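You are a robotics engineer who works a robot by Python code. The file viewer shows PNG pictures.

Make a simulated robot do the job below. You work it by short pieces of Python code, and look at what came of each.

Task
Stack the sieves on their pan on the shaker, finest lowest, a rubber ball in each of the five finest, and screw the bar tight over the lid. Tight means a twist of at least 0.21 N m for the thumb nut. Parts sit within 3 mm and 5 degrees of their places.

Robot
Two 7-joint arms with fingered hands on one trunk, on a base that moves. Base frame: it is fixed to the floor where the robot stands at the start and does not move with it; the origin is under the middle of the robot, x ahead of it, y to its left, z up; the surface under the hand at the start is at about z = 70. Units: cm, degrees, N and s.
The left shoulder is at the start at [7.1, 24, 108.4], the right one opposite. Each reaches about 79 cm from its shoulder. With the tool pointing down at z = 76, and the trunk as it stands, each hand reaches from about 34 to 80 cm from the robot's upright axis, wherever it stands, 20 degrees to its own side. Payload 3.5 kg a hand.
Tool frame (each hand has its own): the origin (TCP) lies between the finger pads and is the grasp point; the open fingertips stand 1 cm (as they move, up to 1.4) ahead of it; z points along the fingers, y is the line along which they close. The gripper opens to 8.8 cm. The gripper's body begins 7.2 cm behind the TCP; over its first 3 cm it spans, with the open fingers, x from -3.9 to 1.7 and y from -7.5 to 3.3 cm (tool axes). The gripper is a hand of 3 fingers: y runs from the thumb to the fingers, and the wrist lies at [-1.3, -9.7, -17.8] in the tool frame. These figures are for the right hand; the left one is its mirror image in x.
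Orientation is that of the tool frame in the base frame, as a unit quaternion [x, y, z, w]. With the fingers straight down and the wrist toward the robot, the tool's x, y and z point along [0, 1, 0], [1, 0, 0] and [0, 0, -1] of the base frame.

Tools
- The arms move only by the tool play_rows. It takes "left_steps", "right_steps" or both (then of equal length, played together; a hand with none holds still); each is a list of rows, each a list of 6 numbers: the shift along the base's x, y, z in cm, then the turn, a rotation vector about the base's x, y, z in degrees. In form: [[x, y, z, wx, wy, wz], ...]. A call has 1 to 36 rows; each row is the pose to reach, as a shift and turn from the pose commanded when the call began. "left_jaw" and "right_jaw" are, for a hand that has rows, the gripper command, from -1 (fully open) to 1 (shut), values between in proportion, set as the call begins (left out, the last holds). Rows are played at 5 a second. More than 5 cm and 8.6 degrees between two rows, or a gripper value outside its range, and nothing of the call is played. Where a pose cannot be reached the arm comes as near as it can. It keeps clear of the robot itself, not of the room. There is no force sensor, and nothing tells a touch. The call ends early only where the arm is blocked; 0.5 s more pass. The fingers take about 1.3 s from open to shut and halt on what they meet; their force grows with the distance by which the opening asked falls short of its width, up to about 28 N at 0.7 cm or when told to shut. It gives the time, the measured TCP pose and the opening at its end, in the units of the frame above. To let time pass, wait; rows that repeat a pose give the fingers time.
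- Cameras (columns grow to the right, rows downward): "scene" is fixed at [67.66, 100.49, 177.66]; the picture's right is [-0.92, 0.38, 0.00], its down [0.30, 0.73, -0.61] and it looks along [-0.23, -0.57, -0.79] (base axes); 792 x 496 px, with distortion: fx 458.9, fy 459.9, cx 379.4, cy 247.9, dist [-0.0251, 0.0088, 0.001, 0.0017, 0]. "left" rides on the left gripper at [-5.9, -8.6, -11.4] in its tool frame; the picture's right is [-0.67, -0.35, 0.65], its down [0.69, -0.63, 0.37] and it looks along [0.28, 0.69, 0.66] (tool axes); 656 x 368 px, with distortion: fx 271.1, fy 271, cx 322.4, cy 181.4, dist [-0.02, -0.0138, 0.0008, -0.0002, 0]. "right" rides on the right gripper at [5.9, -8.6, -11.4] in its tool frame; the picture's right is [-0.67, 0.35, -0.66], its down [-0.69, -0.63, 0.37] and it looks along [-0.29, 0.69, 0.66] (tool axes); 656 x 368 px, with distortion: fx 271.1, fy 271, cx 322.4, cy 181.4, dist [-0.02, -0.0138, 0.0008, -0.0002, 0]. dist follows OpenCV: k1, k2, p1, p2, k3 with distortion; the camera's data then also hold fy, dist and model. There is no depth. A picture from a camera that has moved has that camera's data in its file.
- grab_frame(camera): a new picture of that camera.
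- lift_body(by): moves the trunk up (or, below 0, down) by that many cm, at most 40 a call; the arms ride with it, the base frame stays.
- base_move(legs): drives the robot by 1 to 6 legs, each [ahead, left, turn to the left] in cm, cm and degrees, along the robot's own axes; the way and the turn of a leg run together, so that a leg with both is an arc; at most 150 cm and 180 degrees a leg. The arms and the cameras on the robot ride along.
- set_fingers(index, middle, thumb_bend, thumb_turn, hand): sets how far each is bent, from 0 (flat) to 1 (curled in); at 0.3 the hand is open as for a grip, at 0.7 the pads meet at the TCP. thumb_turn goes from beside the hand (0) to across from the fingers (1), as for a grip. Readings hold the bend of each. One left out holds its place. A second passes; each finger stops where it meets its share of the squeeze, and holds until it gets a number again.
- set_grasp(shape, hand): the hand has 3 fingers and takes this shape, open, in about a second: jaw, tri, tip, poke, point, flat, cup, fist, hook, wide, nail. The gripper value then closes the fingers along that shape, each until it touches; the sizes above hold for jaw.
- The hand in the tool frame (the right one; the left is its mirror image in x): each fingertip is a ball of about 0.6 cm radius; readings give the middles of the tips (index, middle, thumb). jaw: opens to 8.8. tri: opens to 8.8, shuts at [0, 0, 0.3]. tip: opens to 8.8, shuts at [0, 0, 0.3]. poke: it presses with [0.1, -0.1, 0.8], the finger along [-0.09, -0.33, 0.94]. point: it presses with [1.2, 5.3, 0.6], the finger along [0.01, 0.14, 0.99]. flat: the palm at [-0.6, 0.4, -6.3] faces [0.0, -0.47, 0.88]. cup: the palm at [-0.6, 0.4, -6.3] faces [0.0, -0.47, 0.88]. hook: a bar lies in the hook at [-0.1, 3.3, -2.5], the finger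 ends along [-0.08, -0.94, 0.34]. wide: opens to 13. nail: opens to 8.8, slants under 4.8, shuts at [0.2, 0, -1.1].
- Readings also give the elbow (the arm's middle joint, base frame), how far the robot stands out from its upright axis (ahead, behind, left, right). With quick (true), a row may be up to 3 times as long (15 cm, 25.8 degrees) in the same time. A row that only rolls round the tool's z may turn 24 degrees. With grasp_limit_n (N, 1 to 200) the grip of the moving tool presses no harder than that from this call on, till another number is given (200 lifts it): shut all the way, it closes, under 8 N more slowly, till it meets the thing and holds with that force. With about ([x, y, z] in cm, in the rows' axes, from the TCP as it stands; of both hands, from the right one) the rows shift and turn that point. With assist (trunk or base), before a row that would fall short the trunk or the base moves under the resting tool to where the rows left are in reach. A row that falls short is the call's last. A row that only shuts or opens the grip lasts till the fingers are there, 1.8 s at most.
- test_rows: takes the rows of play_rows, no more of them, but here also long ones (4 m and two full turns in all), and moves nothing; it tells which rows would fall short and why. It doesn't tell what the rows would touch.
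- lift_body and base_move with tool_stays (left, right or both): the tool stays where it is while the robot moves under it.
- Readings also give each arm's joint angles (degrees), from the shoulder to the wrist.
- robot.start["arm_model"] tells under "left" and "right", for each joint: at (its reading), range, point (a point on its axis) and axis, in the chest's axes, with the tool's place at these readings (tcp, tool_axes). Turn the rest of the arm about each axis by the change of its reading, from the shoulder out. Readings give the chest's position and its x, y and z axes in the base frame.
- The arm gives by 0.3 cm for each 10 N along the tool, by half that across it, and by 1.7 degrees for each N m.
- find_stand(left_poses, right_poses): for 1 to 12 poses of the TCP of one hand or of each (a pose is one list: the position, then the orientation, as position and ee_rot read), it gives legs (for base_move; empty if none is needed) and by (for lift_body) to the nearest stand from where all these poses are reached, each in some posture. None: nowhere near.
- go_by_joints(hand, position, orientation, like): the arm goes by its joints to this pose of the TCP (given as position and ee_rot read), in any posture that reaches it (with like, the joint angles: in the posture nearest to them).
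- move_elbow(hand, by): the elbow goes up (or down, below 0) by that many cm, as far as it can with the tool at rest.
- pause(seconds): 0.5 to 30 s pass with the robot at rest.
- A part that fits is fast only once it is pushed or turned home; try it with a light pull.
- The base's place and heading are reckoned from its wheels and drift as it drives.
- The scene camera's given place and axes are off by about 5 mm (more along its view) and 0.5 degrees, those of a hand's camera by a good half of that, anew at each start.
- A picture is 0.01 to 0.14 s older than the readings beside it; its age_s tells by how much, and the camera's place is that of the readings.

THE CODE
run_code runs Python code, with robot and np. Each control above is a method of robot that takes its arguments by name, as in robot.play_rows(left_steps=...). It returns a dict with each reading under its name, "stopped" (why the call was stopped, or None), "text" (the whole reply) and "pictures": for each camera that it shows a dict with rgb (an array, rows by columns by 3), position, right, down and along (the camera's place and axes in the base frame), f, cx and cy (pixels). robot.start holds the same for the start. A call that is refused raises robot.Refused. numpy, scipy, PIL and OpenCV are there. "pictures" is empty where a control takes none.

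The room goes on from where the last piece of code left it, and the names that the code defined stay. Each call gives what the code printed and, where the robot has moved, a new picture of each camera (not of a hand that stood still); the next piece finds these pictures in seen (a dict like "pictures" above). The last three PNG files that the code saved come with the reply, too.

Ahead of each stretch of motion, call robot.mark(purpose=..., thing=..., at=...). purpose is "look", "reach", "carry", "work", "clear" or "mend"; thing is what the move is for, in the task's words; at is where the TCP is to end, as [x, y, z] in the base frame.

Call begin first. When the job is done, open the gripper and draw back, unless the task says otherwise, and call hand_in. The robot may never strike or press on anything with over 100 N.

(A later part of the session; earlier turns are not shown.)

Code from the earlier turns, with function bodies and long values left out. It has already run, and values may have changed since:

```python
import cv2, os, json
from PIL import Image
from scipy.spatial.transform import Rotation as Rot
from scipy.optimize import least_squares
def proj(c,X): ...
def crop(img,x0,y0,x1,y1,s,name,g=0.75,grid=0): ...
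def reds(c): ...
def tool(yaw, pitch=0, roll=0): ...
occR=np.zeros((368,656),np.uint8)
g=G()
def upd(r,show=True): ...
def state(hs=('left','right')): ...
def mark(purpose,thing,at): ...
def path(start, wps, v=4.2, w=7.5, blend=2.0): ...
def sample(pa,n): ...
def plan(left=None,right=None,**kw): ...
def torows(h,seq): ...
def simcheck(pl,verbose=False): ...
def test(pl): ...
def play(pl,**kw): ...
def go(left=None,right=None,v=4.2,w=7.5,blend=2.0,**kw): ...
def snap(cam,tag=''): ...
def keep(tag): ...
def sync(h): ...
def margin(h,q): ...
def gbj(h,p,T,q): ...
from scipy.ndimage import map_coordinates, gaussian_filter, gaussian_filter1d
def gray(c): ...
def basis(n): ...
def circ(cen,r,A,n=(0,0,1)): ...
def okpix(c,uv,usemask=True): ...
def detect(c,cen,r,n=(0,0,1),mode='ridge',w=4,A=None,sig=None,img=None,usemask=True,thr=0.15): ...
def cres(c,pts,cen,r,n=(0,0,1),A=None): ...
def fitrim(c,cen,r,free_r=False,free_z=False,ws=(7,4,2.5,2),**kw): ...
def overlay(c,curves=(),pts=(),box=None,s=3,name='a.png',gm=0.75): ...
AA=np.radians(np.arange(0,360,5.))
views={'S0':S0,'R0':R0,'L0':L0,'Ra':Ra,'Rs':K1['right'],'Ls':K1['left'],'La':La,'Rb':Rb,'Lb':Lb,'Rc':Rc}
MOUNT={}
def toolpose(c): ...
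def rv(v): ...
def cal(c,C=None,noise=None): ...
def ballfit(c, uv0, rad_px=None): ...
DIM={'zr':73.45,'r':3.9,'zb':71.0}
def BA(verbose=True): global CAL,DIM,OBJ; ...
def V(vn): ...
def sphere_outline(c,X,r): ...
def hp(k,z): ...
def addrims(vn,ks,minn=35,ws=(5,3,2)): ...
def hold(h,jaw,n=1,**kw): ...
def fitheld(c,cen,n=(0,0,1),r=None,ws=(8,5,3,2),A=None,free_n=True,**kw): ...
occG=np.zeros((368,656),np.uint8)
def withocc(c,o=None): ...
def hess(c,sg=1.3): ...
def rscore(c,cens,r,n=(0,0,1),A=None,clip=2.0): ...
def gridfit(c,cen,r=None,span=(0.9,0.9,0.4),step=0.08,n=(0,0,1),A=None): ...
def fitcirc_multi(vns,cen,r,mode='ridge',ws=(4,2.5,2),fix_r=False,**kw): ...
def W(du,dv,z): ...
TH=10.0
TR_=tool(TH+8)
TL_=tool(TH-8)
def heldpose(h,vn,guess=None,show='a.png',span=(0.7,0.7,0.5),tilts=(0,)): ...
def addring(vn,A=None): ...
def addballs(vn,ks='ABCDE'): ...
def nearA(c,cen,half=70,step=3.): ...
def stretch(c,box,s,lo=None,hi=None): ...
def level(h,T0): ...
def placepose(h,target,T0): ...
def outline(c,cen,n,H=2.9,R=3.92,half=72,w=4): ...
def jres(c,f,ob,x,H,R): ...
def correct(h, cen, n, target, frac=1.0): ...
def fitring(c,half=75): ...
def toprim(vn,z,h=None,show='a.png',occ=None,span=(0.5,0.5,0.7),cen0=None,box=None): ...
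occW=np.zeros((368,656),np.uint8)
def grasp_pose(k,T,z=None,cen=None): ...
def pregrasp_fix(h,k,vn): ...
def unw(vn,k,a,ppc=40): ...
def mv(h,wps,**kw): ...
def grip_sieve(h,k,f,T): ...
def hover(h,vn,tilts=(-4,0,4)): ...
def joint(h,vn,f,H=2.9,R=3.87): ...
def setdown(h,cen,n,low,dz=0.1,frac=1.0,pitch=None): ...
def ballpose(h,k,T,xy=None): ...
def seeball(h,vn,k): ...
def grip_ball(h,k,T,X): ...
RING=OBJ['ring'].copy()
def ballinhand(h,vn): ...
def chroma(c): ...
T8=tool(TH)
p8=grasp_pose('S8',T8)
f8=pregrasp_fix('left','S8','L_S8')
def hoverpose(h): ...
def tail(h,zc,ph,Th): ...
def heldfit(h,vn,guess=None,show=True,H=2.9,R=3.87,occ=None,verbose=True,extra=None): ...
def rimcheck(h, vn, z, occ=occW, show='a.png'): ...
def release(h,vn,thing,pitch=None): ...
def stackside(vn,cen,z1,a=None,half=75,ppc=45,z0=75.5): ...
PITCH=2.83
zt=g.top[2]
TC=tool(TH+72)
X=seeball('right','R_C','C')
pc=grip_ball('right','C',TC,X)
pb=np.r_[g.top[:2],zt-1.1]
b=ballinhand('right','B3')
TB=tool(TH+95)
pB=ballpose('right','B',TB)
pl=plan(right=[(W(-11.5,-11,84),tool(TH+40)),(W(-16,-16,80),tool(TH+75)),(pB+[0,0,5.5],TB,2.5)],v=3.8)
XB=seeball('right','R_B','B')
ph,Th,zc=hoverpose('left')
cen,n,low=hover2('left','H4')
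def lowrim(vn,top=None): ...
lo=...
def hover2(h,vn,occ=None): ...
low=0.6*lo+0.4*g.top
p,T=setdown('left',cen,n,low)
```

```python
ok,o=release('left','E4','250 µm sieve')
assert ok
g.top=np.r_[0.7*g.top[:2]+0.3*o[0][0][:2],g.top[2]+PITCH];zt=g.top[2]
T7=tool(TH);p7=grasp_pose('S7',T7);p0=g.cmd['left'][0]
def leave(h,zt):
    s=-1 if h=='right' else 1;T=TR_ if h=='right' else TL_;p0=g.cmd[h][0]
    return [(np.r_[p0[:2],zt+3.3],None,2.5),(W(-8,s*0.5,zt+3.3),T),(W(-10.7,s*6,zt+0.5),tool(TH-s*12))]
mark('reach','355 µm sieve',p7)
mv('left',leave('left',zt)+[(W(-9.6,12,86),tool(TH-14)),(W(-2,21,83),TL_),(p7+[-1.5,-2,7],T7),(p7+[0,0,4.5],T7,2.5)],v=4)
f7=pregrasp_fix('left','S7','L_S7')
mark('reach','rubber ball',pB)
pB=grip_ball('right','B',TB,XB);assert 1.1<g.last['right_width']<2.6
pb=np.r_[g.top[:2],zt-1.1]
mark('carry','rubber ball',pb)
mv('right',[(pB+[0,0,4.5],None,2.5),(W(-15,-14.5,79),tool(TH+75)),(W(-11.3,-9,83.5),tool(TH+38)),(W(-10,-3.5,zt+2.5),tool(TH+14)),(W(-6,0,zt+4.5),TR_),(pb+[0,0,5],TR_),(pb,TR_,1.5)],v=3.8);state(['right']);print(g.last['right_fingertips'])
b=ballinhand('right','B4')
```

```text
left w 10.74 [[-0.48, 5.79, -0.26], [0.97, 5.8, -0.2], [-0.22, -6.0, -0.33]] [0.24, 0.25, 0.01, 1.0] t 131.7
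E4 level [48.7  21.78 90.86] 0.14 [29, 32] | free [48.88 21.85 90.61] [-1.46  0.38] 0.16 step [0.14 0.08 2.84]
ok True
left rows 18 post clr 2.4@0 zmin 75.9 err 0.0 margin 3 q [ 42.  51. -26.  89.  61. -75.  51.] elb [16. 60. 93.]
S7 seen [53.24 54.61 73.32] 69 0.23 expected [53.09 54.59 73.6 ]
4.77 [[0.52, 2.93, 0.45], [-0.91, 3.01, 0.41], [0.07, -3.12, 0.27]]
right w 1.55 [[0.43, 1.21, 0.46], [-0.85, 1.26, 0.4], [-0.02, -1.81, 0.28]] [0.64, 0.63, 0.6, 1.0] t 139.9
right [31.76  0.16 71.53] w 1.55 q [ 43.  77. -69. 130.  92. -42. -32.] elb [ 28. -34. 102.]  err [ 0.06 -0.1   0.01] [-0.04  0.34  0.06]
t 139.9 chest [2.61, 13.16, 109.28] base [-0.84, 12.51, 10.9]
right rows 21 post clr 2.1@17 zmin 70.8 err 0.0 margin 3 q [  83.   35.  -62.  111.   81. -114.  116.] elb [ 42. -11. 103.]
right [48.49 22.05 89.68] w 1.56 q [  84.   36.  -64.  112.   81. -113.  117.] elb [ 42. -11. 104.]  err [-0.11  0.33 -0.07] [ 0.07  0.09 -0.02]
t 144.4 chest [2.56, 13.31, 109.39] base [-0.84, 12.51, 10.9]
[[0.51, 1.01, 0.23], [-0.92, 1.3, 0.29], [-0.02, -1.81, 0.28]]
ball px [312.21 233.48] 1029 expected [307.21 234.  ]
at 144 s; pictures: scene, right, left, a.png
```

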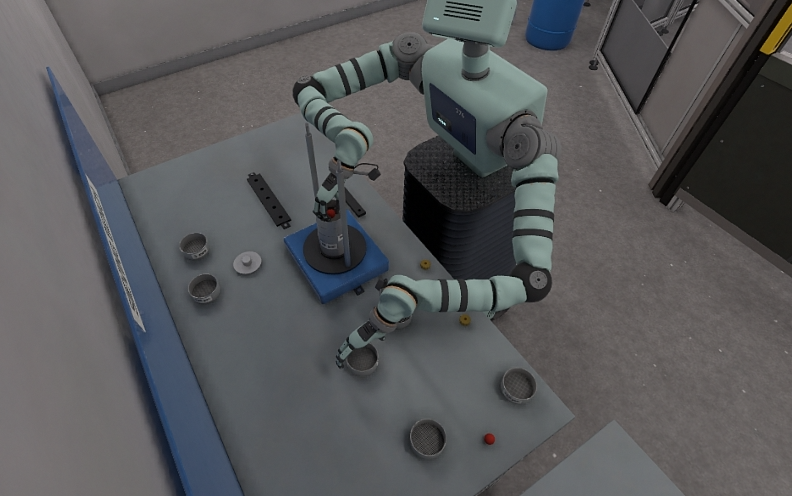

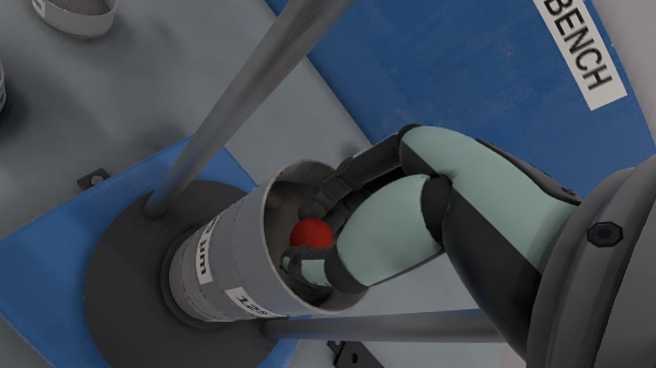

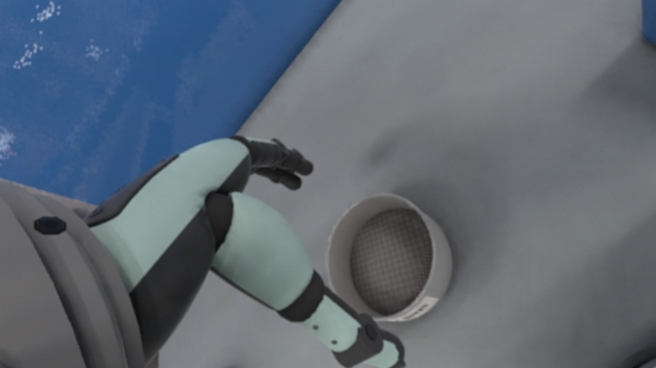

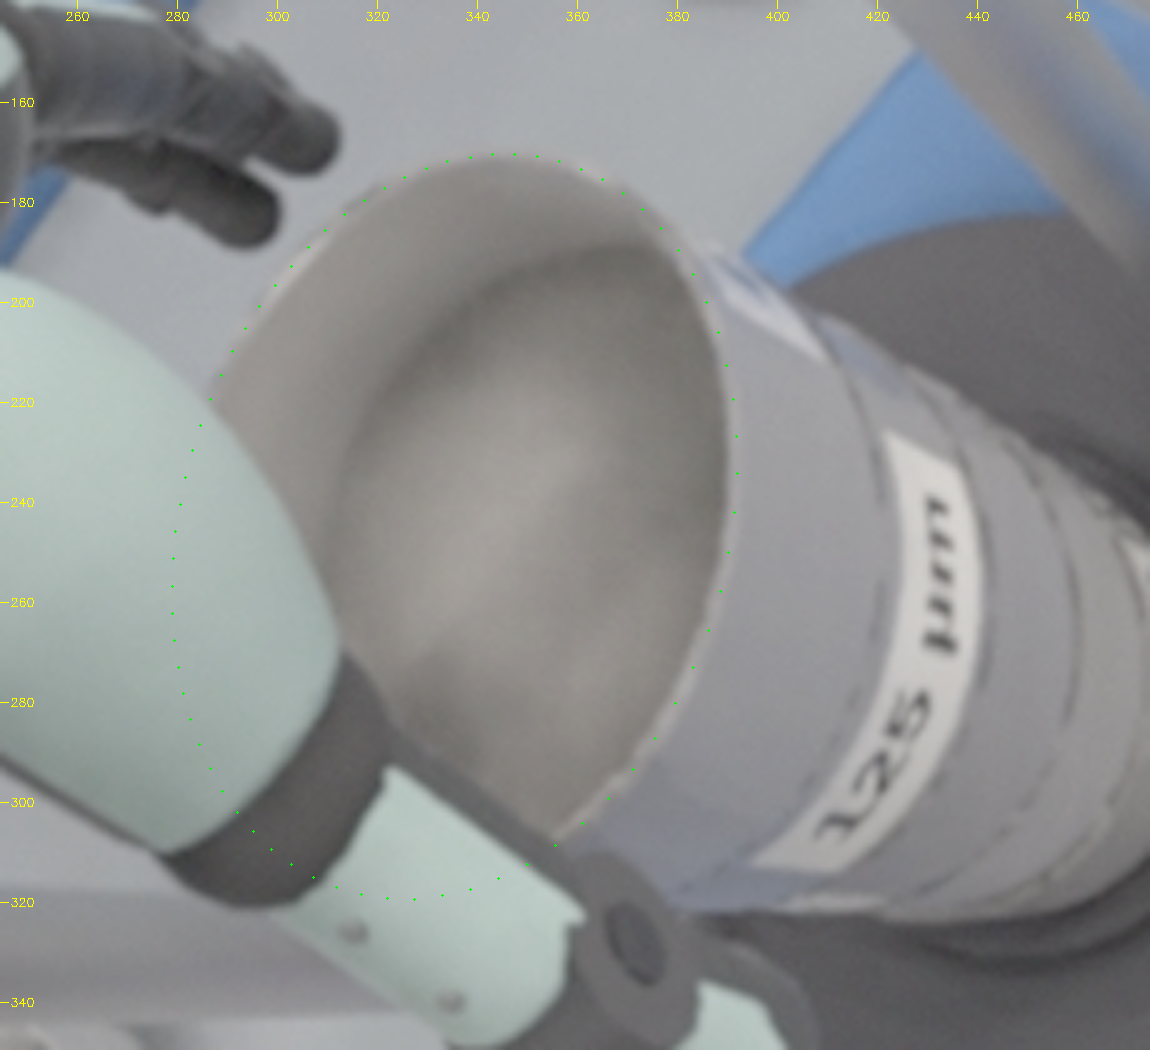

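```python
assert b[0]<12
mark('clear','rubber ball',pb+[0,0,5]);hold('right',0.46)
mv('right',[(pb+[0,0,5],None,2.2),(W(-8,-1,zt+4),TR_),(W(-10.3,-6.5,zt+1),tool(TH+14))],v=3.8)
views['B4b']=snap('right','ball in');print(reds(V('B4b')))
pw=W(8,-22,85)
mark('reach','500 µm sieve',pw)
mv('right',[(W(-9.3,-12.5,88),tool(TH+18)),(W(-2,-20,86),tool(TH+16)),(pw,tool(TH+14))],v=4,jaw=-0.62)
views['Rw']=snap('right','wait')
mark('reach','355 µm sieve',p7)
p=grip_sieve('left','S7',f7,T7);assert 7.1<g.last['left_width']<8.6
ph,Th,zc=hoverpose('left')
mark('carry','355 µm sieve',ph-[0,0,2.2])
mv('left',[(p+[0,0,4],None,2.2),(p+[-4,-4,8.5],T7),(W(-3,21,85),TL_),(W(-9,14,87),tool(TH-18)),(W(-10.3,8,zc-4),tool(TH-14))]+tail('left',zc,ph,Th),v=3.8);state(['left'])
cen,n,low=hover2('left','H5')
```

```text
right w 3.48 [[0.48, 2.3, 0.38], [-0.95, 2.53, 0.3], [0.04, -2.54, 0.29]] [0.54, 0.53, 0.54, 1.0] t 146.5
right rows 9 post clr 2.1@0 zmin 88.9 err 0.0 margin 3 q [  83.   51.  -63.  141.   91. -119.  128.] elb [ 41. -18. 107.]
[(array([318.49, 103.18]), np.int32(408))]
right rows 9 post clr 2.3@1 zmin 83.7 err 0.0 margin 1 q [ 62.  65. -50. 105.  74. -73.  64.] elb [ 36. -27. 103.]
left w 8.13 [[-0.42, 4.29, 0.46], [0.85, 4.07, 0.32], [0.05, -5.12, 0.08]] [0.36, 0.38, 0.33, 0.97] t 153.9
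left rows 19 post clr 2.1@18 zmin 71.9 err 0.0 margin 2 q [  79.   29.  -47.  111.   89. -131.  115.] elb [ 31.  48. 101.]
left [48.94 21.58 94.88] w 7.87 q [  81.   31.  -49.  111.   90. -130.  116.] elb [ 31.  48. 102.]  err [ 0.04 -0.15 -0.1 ] [ 0.08 -0.08 -0.06]
t 158.9 chest [2.68, 13.2, 109.38] base [-0.84, 12.51, 10.9]
heldfit H5 tool [-0.03 -0.32 -0.9 ] [2.4  0.88] world [48.65 21.65 95.82] [0.8  2.31] foot [48.6  21.52 92.42] n [23, 32, 32] med 0.22 [61, 61, 61, 61, 61, 61, 61]
tips [[-0.58, 4.02, 0.41], [0.97, 3.97, 0.33], [-0.04, -4.86, 0.14]] gy -0.35
H5 below [49.1  21.74 90.85] shift [0.5  0.01] 28 34
at 159 s; pictures: scene, right, left, a.png
```

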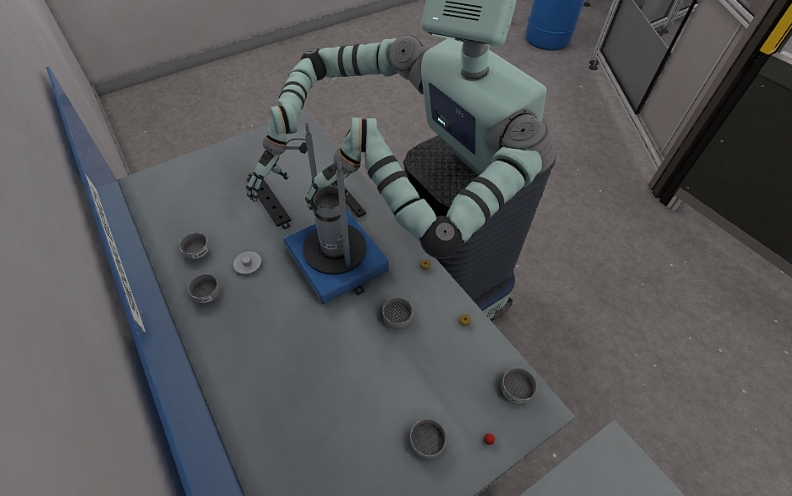

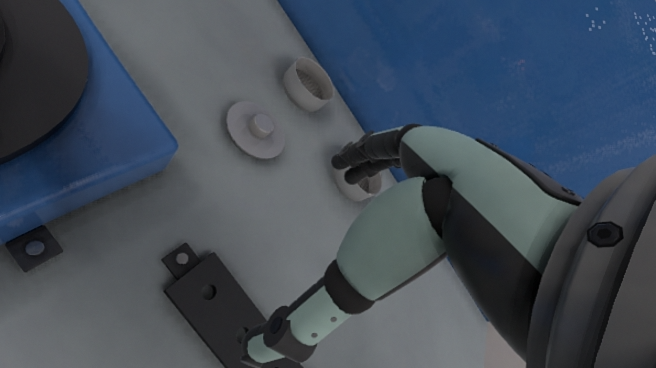

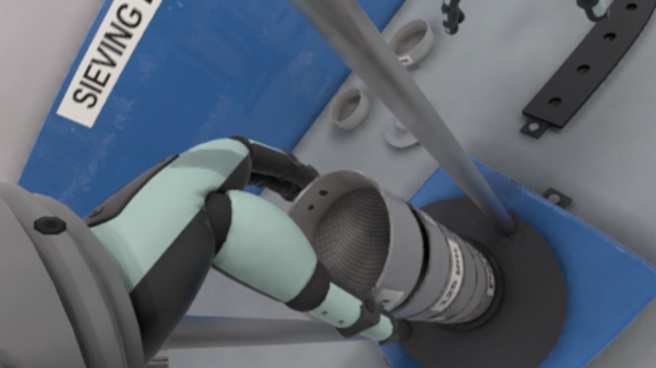

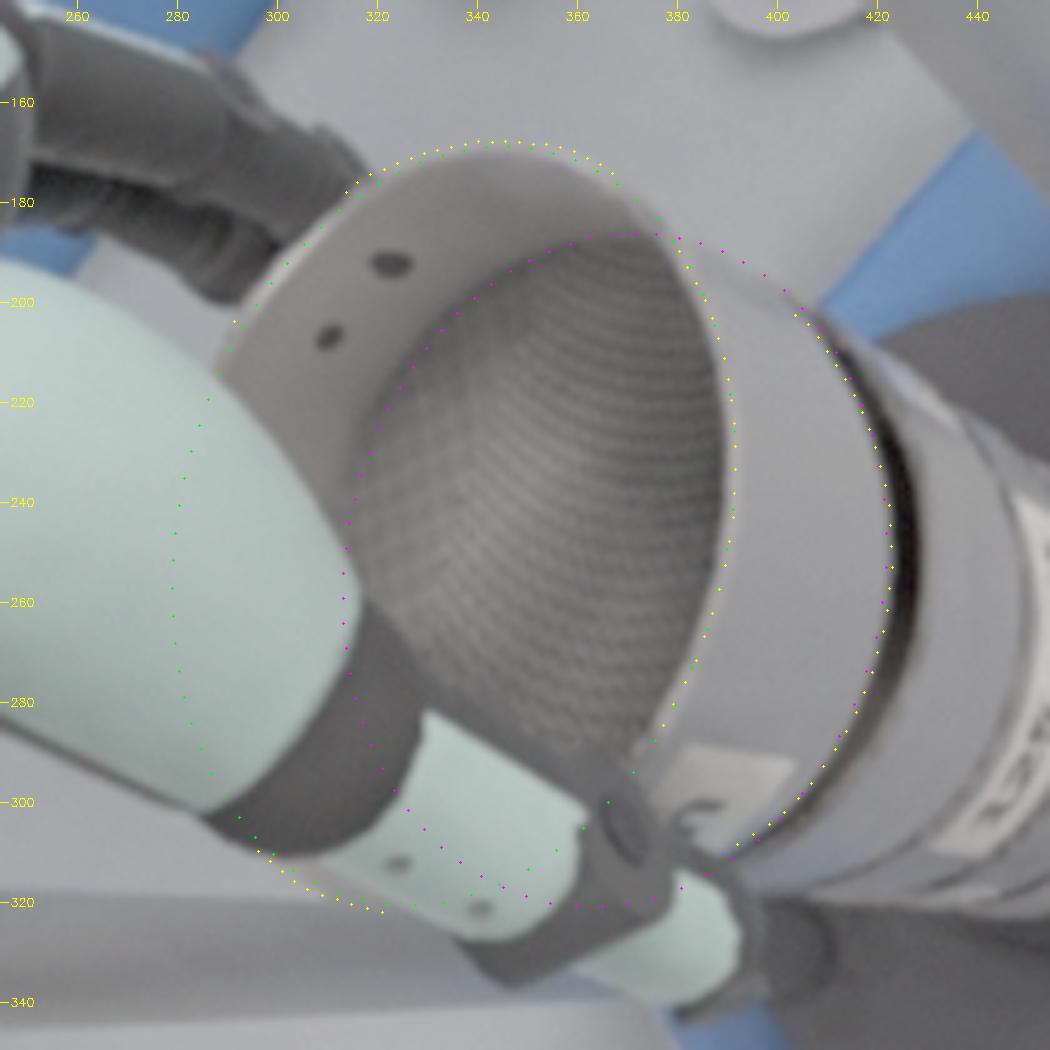

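```python
for vn,h,z in [('B1b','right',82.33),('B2b','left',85.17),('B3b','right',88.0),('B4b','right',90.85)]:
    o=rimcheck(h,vn,z,occ=occR,show=None)
c=V('B4b');overlay(c,[circ(o[0][0],DIM['r'],AA)],[],(200,30,400,220),6,'a.png',gm=0.55)
c=V('H5');overlay(c,[circ(g.top,3.81,AA),circ(g.top-[0,0,2.83],3.96,AA),circ(g.top-[0,0,5.66],3.96,AA),circ(g.top-[0,0,8.5],3.96,AA),circ(RING,4.4,AA)],[],(370,180,520,345),7,'b.png',gm=0.7)
views['S5']=snap('scene');c=V('S5');overlay(c,[circ(g.top,3.96,AA),circ(g.top-[0,0,11.3],3.96,AA)],[],(300,180,365,265),13,'c.png',gm=0.6)
```

```text
B1b level [48.97 21.65 82.21] 0.16 [47, 70] | free [48.89 21.64 82.26] [ 0.44 -0.24] 0.09 step [ 0.37 -0.07 -8.64]
B2b level [49.17 21.77 84.99] 0.22 [47, 70] | free [49.13 21.78 85.01] [ 0.24 -0.38] 0.16 step [ 0.57  0.05 -5.86]
B3b level [49.   21.74 88.11] 0.11 [47, 66] | free [48.99 21.73 88.12] [0.03 0.14] 0.10 step [ 0.4   0.02 -2.74]
B4b level [49.08 21.73 91.07] 0.17 [47, 50] | free [49.34 21.79 90.92] [-1.02  0.27] 0.18 step [0.48 0.01 0.22]
at 159 s; pictures: a.png, b.png, c.png
```

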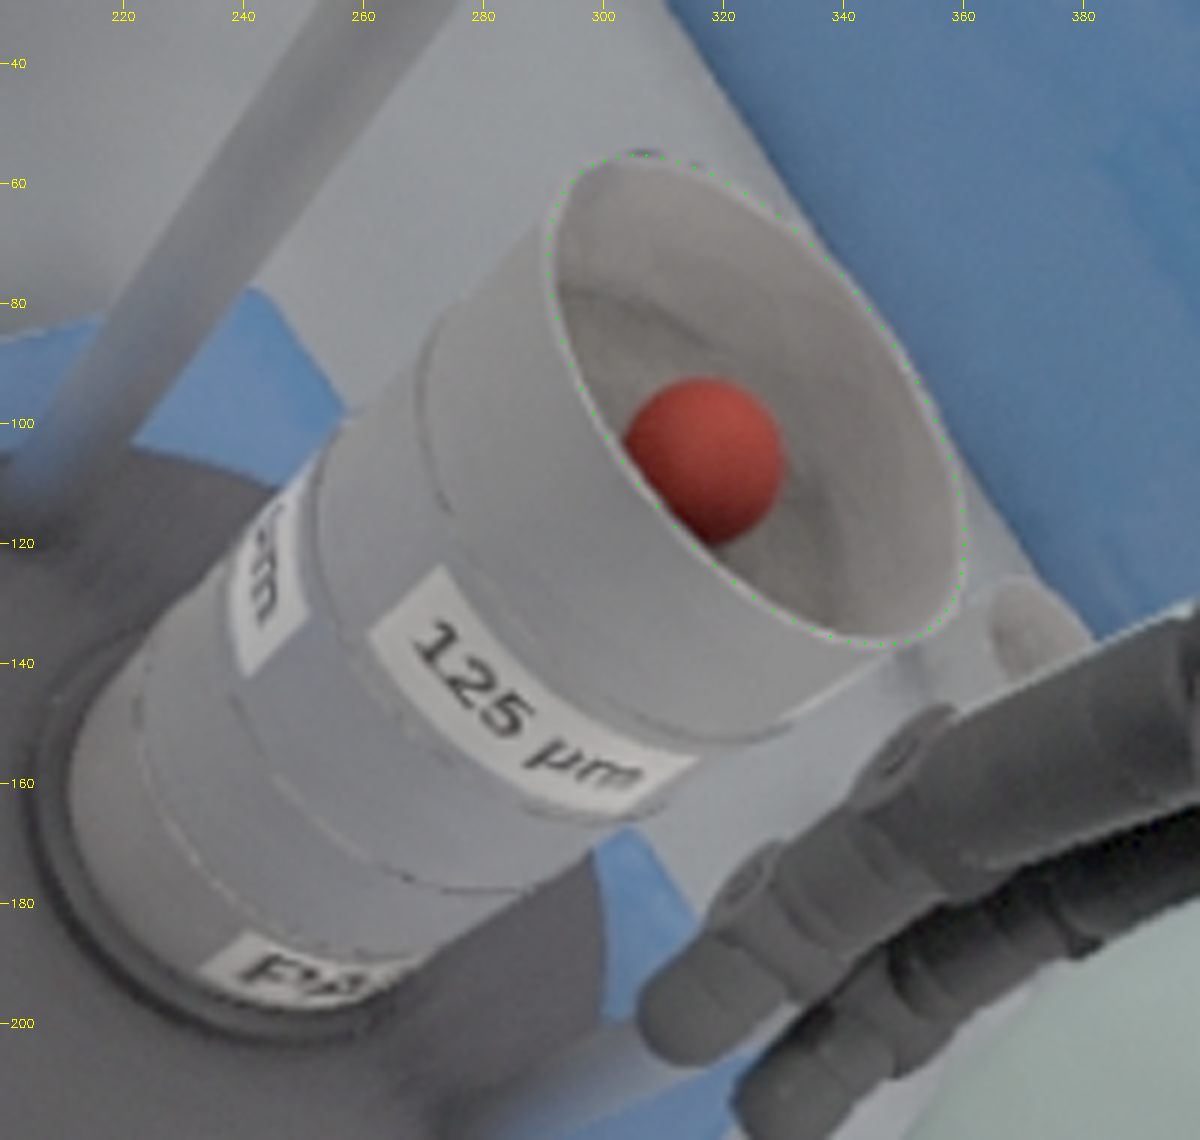

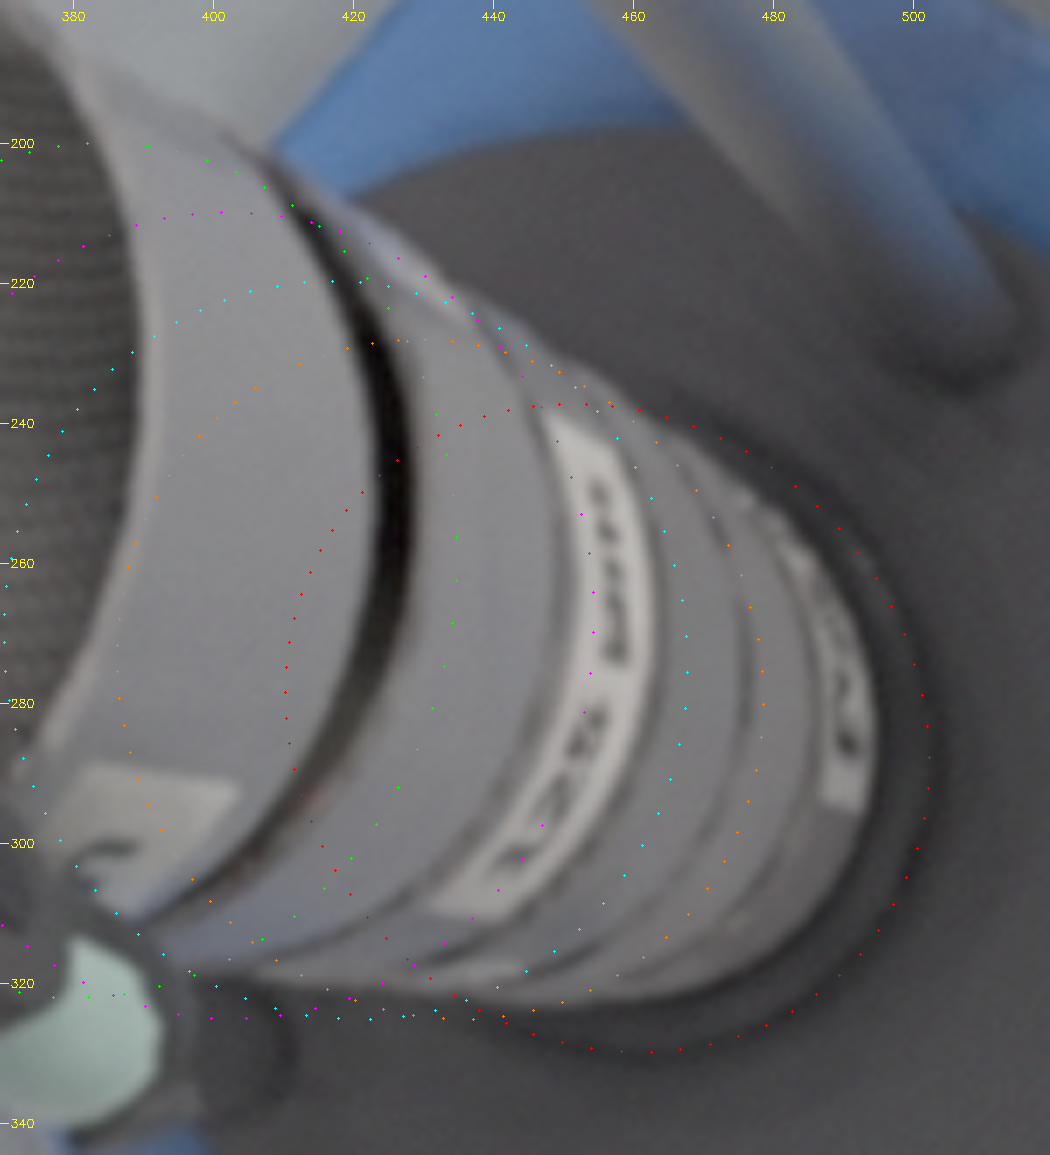

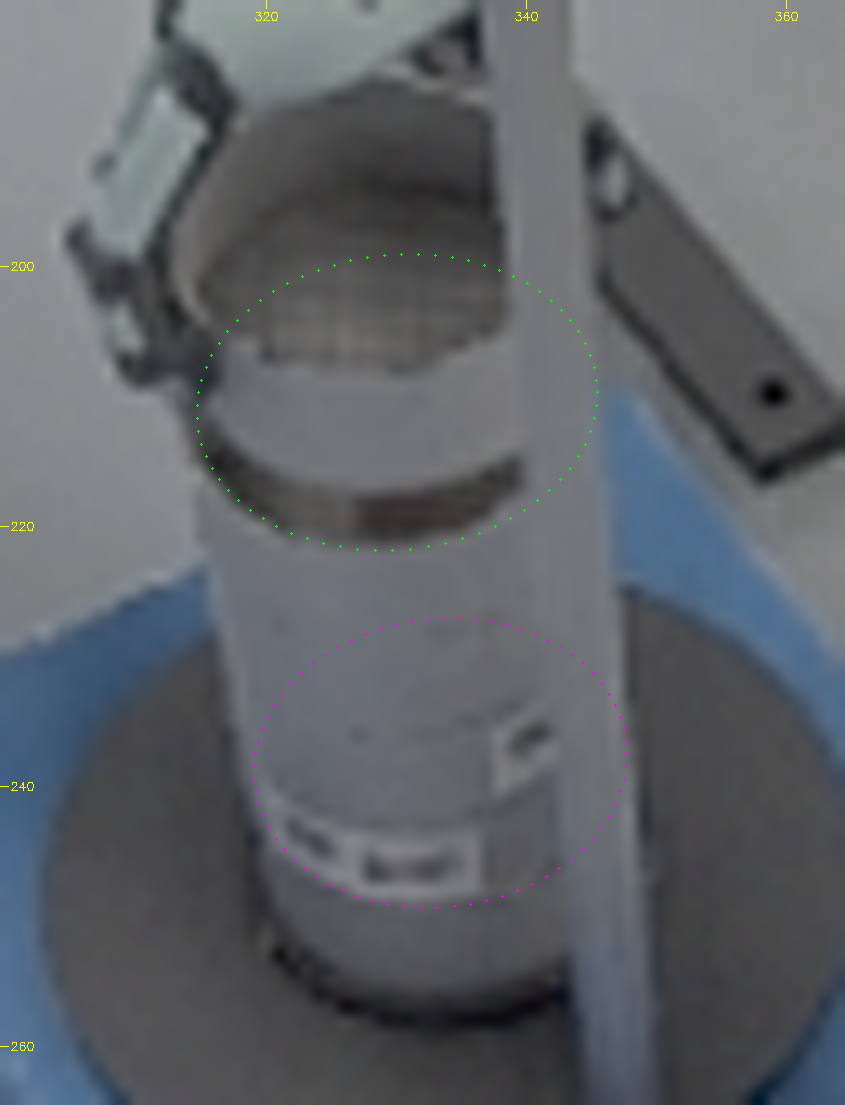

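```python
ims=[]
for vn,top,k in [('B4b',np.array([49.08,21.73,91.07]),4),('B1b',np.array([48.97,21.65,82.21]),1)]:
    c=V(vn);nA=lambda X:nearA(c,X,85,5.)
    cur=[circ(RING,4.4,nA(RING))]+[np.vstack([circ(top-[0,0,2.87*i],3.96,nA(top)) for i in range(k+1)]),np.vstack([circ(np.r_[RING[:2],79.5+2.87*i],3.96,nA(top)) for i in range(k+1)])]
    ims.append(overlay(c,cur,[],(190,40,380,215),6,None,gm=0.6))
Image.fromarray(ims[0]).save('a.png');Image.fromarray(ims[1]).save('b.png')
c=V('E4');top=np.array([48.7,21.78,90.86]);nA=lambda X:nearA(c,X,85,5.)
overlay(c,[circ(RING,4.4,nA(RING)),np.vstack([circ(top-[0,0,2.85*i],3.96,nA(top)) for i in range(5)])],[],(370,170,520,345),7,'c.png',gm=0.7)
for vn in ['H4','D4','E4','H5']:
    c=views[vn];print(vn,c['tcp'][0],c['cmd'][0],c['position']-c['tcp'][1]@MOUNT['left'][0],np.degrees(Rot.from_matrix(c['tp'][1]@c['cmd'][1].T).as_rotvec()))
```

```text
H4 [48.79 21.74 92.43] [48.86 21.71 92.15] [48.82 21.71 92.33] [-0.28 -0.05  0.04]
D4 [48.69 21.78 90.23] [48.91 21.71 90.08] [48.93 21.89 90.25] [-0.12  0.13 -0.05]
E4 [48.9  21.68 90.17] [48.91 21.71 90.08] [48.98 21.89 90.18] [-0.06  0.11  0.06]
H5 [48.94 21.58 94.88] [48.9  21.73 94.98] [49.07 21.78 94.92] [ 0.12  0.   -0.1 ]
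at 159 s; pictures: a.png, b.png, c.png
```

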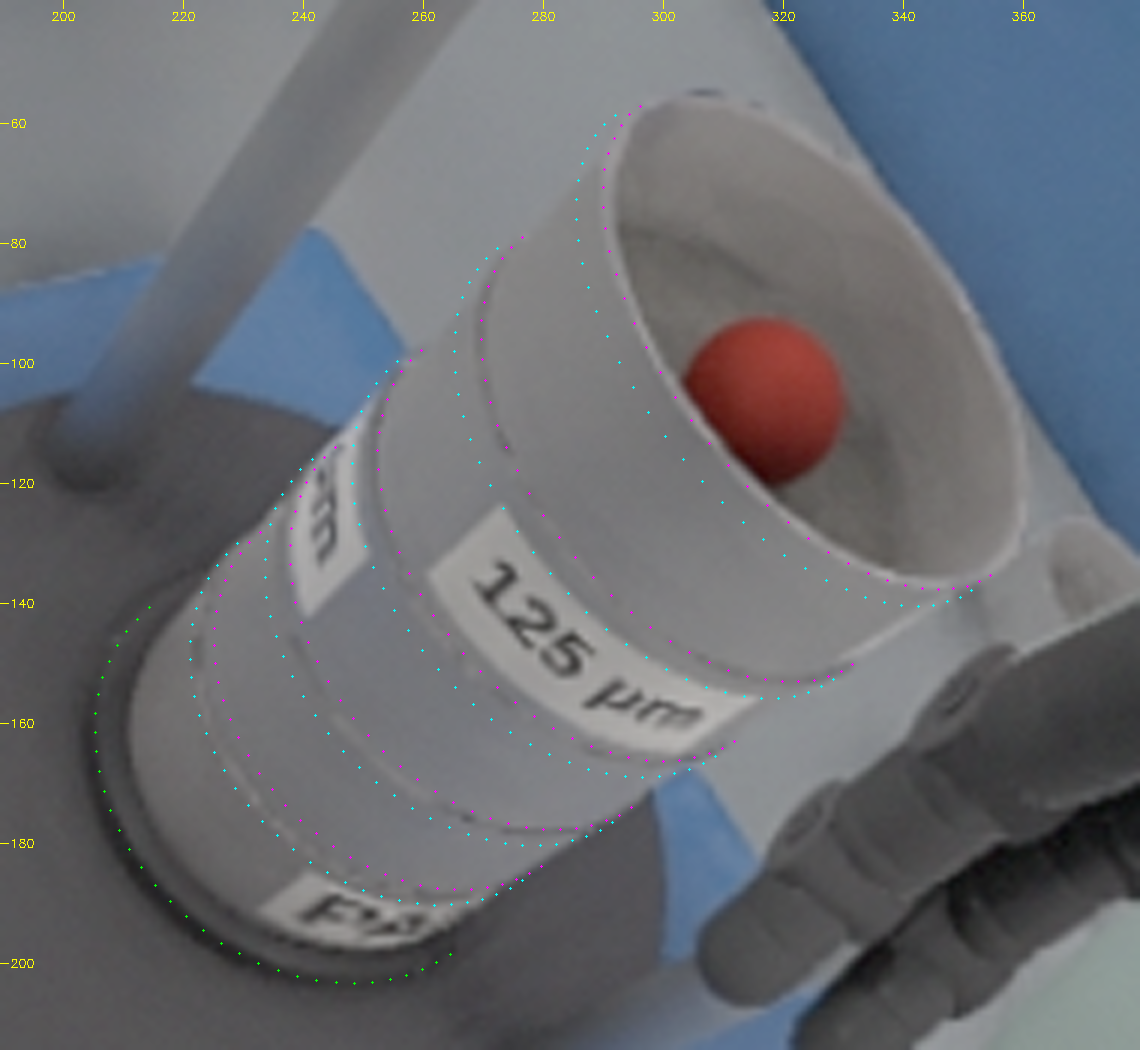

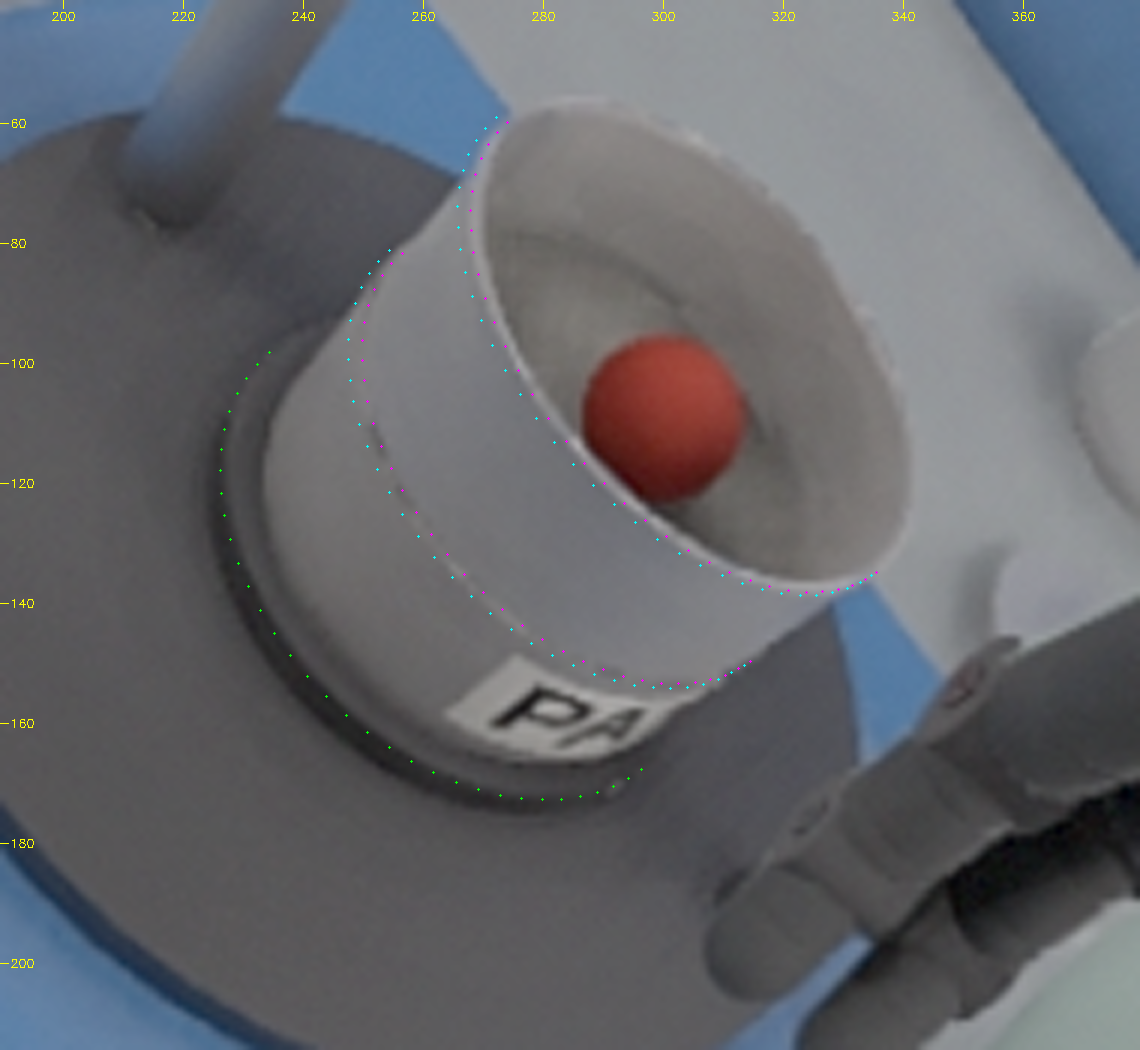

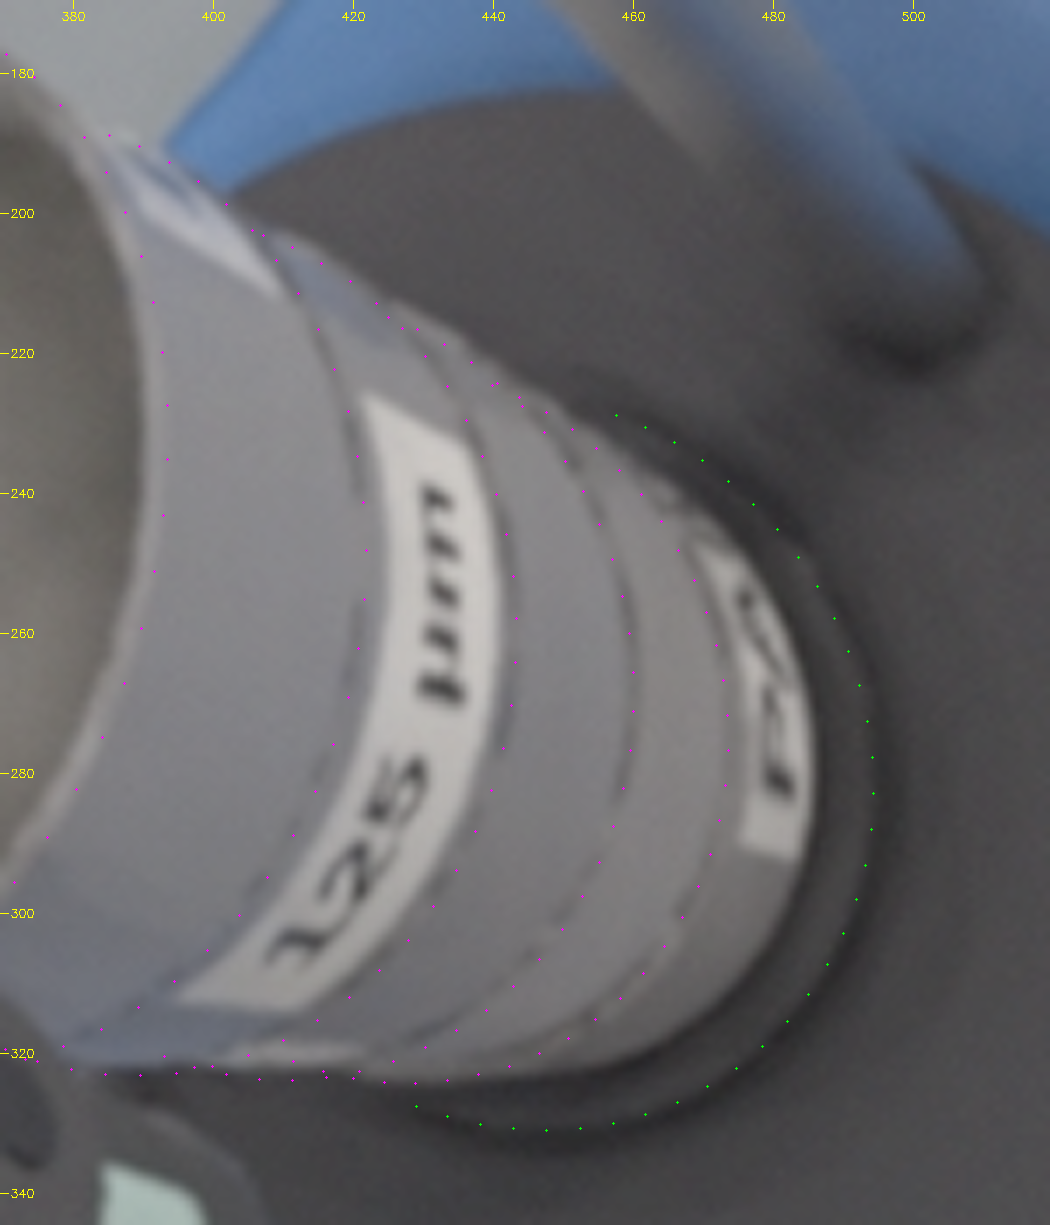

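```python
print(sorted(os.listdir('pics'))[-8:],len(os.listdir('pics')))
def sil(c,z,side,cen=None,w=0.7,dz=0.9):
    # sideways offset of the stack's outline at height z, in cm along the outward direction
    cen=np.r_[(RING if cen is None else cen)[:2],z];d=(c['position']-cen)[:2];D=np.linalg.norm(d);a=np.arctan2(d[1],d[0])+side*np.arccos(3.96/D)
    e=np.array([np.cos(a),np.sin(a),0]);s=np.arange(-w,w+1e-6,0.01);pr=0;im=c['rgb'].astype(float)
    for zz in np.linspace(-dz,dz,13):
        uv=proj(c,cen+np.outer(3.96+s,e)+[0,0,zz])
        if not okpix(c,uv[[len(s)//2]])[0]:return e,np.nan,0
        pr=pr+np.stack([map_coordinates(im[...,k],[uv[:,1],uv[:,0]],order=1) for k in range(3)],1)/13
    ppc=np.linalg.norm(uv[-1]-uv[0])/(2*w);gr=np.linalg.norm(gaussian_filter1d(pr,60/ppc,axis=0,order=1),axis=1);j=np.argmax(gr[8:-8])+8
    return e,s[j],gr[j]*100/ppc
for vn,k in [('E4',5),('B4b',5),('H5',5),('S5',5),('B3b',4),('E3',4),('B1b',2),('E1',2)]:
    c=withocc(V(vn),occW if vn[0]=='E' else occG if vn[0]=='H' else occR);print(vn)
    for side in (1,-1):
        r_=[sil(c,78.1+2.86*i,side) for i in range(k)];print('   dir',r_[0][0][:2],[(round(float(a[1]),2),round(float(a[2]))) for a in r_])
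```

```text
['389_left.json', '389_left.png', '389_right.json', '389_right.png', '389_scene.json', '389_scene.png', '390_scene.json', '390_scene.png'] 340
E4
   dir [ 0.28 -0.96] [(-0.03, 23), (0.0, 22), (0.0, 25), (-0.61, 18), (-0.49, 14)]
   dir [-0.88  0.47] [(-0.08, 21), (-0.14, 22), (nan, 0), (nan, 0), (nan, 0)]
B4b
   dir [ 0.13 -0.99] [(-0.09, 36), (-0.1, 31), (-0.1, 21), (-0.38, 16), (nan, 0)]
   dir [-0.51  0.86] [(-0.05, 29), (-0.08, 37), (-0.07, 42), (-0.25, 6), (-0.23, 6)]
H5
   dir [ 0.27 -0.96] [(0.04, 29), (0.01, 29), (0.05, 23), (0.01, 24), (-0.22, 27)]
   dir [-0.89  0.46] [(-0.17, 24), (-0.13, 22), (-0.23, 22), (-0.27, 25), (nan, 0)]
S5
   dir [-0.96  0.28] [(0.15, 38), (0.07, 40), (0.12, 31), (0.09, 15), (0.03, 13)]
   dir [ 0.98 -0.19] [(-0.01, 36), (0.21, 29), (0.23, 30), (-0.02, 5), (0.07, 41)]
B3b
   dir [ 0.13 -0.99] [(-0.14, 36), (-0.13, 35), (-0.14, 5), (nan, 0)]
   dir [-0.51  0.86] [(0.0, 29), (-0.05, 34), (-0.05, 31), (-0.08, 4)]
E3
   dir [-0.63 -0.77] [(-0.05, 37), (nan, 0), (nan, 0), (nan, 0)]
   dir [-0.08  1.  ] [(0.0, 36), (0.06, 38), (0.09, 41), (-0.3, 6)]
B1b
   dir [ 0.08 -1.  ] [(-0.02, 43), (-0.04, 36)]
   dir [-0.46  0.89] [(-0.14, 33), (-0.18, 35)]
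E1
   dir [-0.65 -0.76] [(nan, 0), (nan, 0)]
   dir [-0.08  1.  ] [(0.0, 34), (0.03, 32)]
at 159 s; pictures: none, as the robot has not moved
```

```python
c1=withocc(V('B4b'),occR);c2=withocc(V('H5'));c3=V('S5');c4=withocc(V('E4'),occW)
p1_=detect(c1,np.array([49.08,21.73,91.07]),DIM['r'],w=2,A=np.radians(np.arange(0,360,4.)))
t2=np.array([49.1,21.74,90.85]);p2_=detect(c2,t2,3.81,mode='up',w=2,A=nearA(c2,t2,50,3.),sig=0.8,thr=2)
p3_=detect(c3,g.top,3.81,mode='up',w=2,A=nearA(c3,g.top,65,5.),sig=0.6,thr=2)
t4=np.array([48.7,21.78,90.86]);p4_=detect(c4,t4,DIM['r'],w=2,A=nearA(c4,t4,75,3.))
D={'B4b':(c1,p1_,DIM['r']),'H5':(c2,p2_,3.81),'S5':(c3,p3_,3.81),'E4':(c4,p4_,DIM['r'])}
for ks in [('B4b','H5','S5'),('B4b','H5'),('B4b','S5'),('H5','S5'),('E4','B4b'),('E4','S5'),('E4','H5')]:
    s=least_squares(lambda x:np.concatenate([cres(D[k][0],D[k][1][0],x,D[k][2],A=D[k][1][1]) for k in ks]),g.top,loss='soft_l1',f_scale=0.3)
    print(ks,s.x,[(k,round(float(np.median(np.abs(cres(D[k][0],D[k][1][0],s.x,D[k][2],A=D[k][1][1])))),2)) for k in D])
# the scene pictures over time: the stack's left outline
fs=sorted([f for f in os.listdir('pics') if f.endswith('scene.png')],key=lambda f:int(f.split('_')[0]))
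for f_ in fs[-10:]:
    c=dict(V('S5'));c['rgb']=np.array(Image.open('pics/'+f_).convert('RGB'));print(f_,[round(float(sil(c,78.1+2.86*i,1)[1]),2) for i in range(5)])
```

```text
('B4b', 'H5', 'S5') [49.01 21.7  91.1 ] [('B4b', 0.3), ('H5', 0.25), ('S5', 0.29), ('E4', 5.68)]
('B4b', 'H5') [49.   21.7  91.11] [('B4b', 0.29), ('H5', 0.2), ('S5', 0.34), ('E4', 5.66)]
('B4b', 'S5') [49.09 21.74 91.05] [('B4b', 0.16), ('H5', 1.23), ('S5', 0.12), ('E4', 6.73)]
('H5', 'S5') [49.04 21.71 91.  ] [('B4b', 0.67), ('H5', 0.11), ('S5', 0.09), ('E4', 5.06)]
('E4', 'B4b') [48.52 21.58 91.34] [('B4b', 1.21), ('H5', 5.53), ('S5', 1.76), ('E4', 0.7)]
('E4', 'S5') [48.71 21.76 90.87] [('B4b', 3.41), ('H5', 4.16), ('S5', 0.41), ('E4', 0.21)]
('E4', 'H5') [49.4  22.11 89.64] [('B4b', 10.41), ('H5', 0.94), ('S5', 4.41), ('E4', 0.51)]
326_scene.png [0.15, 0.07, 0.12, 0.08, 0.04]
330_scene.png [0.15, 0.08, 0.13, 0.08, 0.43]
333_scene.png [0.15, 0.08, 0.13, 0.08, 0.28]
337_scene.png [0.16, 0.07, 0.11, 0.08, 0.04]
349_scene.png [0.15, 0.08, 0.12, 0.07, 0.04]
359_scene.png [0.15, 0.08, 0.12, 0.08, 0.04]
363_scene.png [0.15, 0.08, 0.12, 0.09, 0.08]
375_scene.png [0.16, 0.08, 0.12, 0.08, 0.03]
389_scene.png [0.15, 0.07, 0.12, 0.09, 0.02]
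390_scene.png [0.15, 0.07, 0.12, 0.09, 0.03]
at 159 s; pictures: none, as the robot has not moved
```

```python
ims=[]
for f_ in fs[-16:]:
    c=dict(V('S5'));c['rgb']=np.array(Image.open('pics/'+f_).convert('RGB'));print(f_,[(round(float(sil(c,78.1+2.86*i,-1)[1]),2)) for i in range(5)])
for f_ in ['333_scene.png','337_scene.png','349_scene.png','359_scene.png','363_scene.png','375_scene.png','390_scene.png']:
    im=np.array(Image.open('pics/'+f_).convert('RGB'));ims.append(crop(im,305,190,345,262,5,None,g=0.6))
Image.fromarray(np.hstack(ims)).save('a.png')
print([(l['clock'],l['robot x, y, heading']) for l in g.log if 'clock' in l][-12:])
```

```text
290_scene.png [-0.14, 0.19, 0.04, -0.46, -0.19]
294_scene.png [-0.15, 0.24, -0.46, -0.06, -0.45]
298_scene.png [0.15, -0.4, -0.14, 0.22, 0.18]
304_scene.png [0.08, 0.07, 0.04, -0.08, -0.54]
311_scene.png [0.07, 0.08, -0.3, -0.14, -0.41]
322_scene.png [-0.1, 0.17, 0.23, 0.05, -0.22]
326_scene.png [-0.12, 0.18, -0.16, -0.42, 0.34]
330_scene.png [0.11, 0.06, 0.07, 0.09, -0.04]
333_scene.png [0.11, 0.05, -0.04, 0.37, 0.34]
337_scene.png [0.12, 0.04, -0.02, -0.48, -0.48]
349_scene.png [-0.04, 0.21, 0.23, 0.02, -0.34]
359_scene.png [-0.02, 0.21, 0.23, -0.12, 0.19]
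363_scene.png [-0.04, 0.22, 0.12, -0.14, -0.18]
375_scene.png [-0.04, 0.22, 0.12, -0.17, -0.05]
389_scene.png [-0.01, 0.21, 0.23, -0.03, 0.05]
390_scene.png [-0.01, 0.21, 0.23, -0.02, 0.07]
[(130.2, [-0.84, 12.51, 10.9]), (131.7, [-0.84, 12.51, 10.9]), (136.4, [-0.84, 12.51, 10.9]), (138.0, [-0.84, 12.51, 10.9]), (139.9, [-0.84, 12.51, 10.9]), (144.4, [-0.84, 12.51, 10.9]), (146.5, [-0.84, 12.51, 10.9]), (148.7, [-0.84, 12.51, 10.9]), (151.0, [-0.84, 12.51, 10.9]), (152.2, [-0.84, 12.51, 10.9]), (153.9, [-0.84, 12.51, 10.9]), (158.9, [-0.84, 12.51, 10.9])]
at 159 s; pictures: a.png
```

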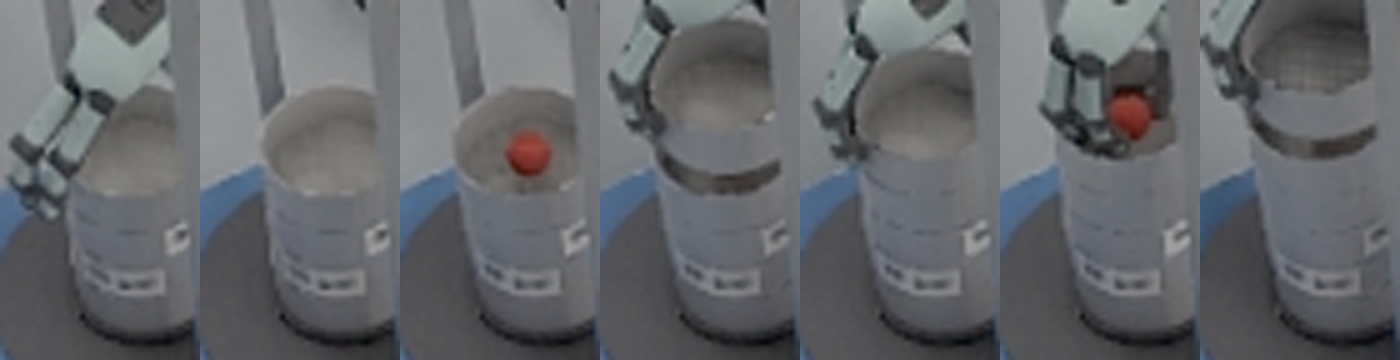

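```python
g.top=np.array([49.03,21.72,91.03]);PITCH=2.85
p,T=setdown('left',cen,n,g.top,dz=0.05)
views['D5']=snap('left','down');o=rimcheck('left','D5',g.top[2]+PITCH,occ=occG,show=None)
def stackview(vn,k,name='a.png',axis=None,z0=79.45,pitch=2.85,s=7):
    c=V(vn);ax=RING[:2] if axis is None else axis;nA=nearA(c,np.r_[ax,80],85,5.)
    X=np.vstack([circ(np.r_[ax,z0+pitch*i],3.96,nA) for i in range(k)]);uv=proj(c,np.vstack([X,circ(RING,4.8,nA)]));H,W_=c['rgb'].shape[:2]
    b=(max(0,int(uv[:,0].min())-10),max(0,int(uv[:,1].min())-10),min(W_,int(uv[:,0].max())+10),min(H,int(uv[:,1].max())+10))
    return overlay(c,[circ(RING,4.4,nA),X],[],b,min(s,int(1250/max(b[2]-b[0],b[3]-b[1]))),name,gm=0.65)
_=stackview('D5',6)
```

```text
left [49.15 21.91 93.06] w 7.91 q [  79.   30.  -51.  111.   86. -129.  115.] elb [ 31.  48. 101.]  err [-0.14  0.08 -0.04] [-0.19  0.19 -0.13]
t 160.3 chest [2.68, 13.2, 109.37] base [-0.84, 12.51, 10.9]
D5 level [48.9  21.83 93.94] 0.13 [28, 27] | free [48.92 21.84 93.94] [-0.43 -0.54] 0.11 step [-0.13  0.11  2.91]
at 160 s; pictures: scene, left, a.png
```

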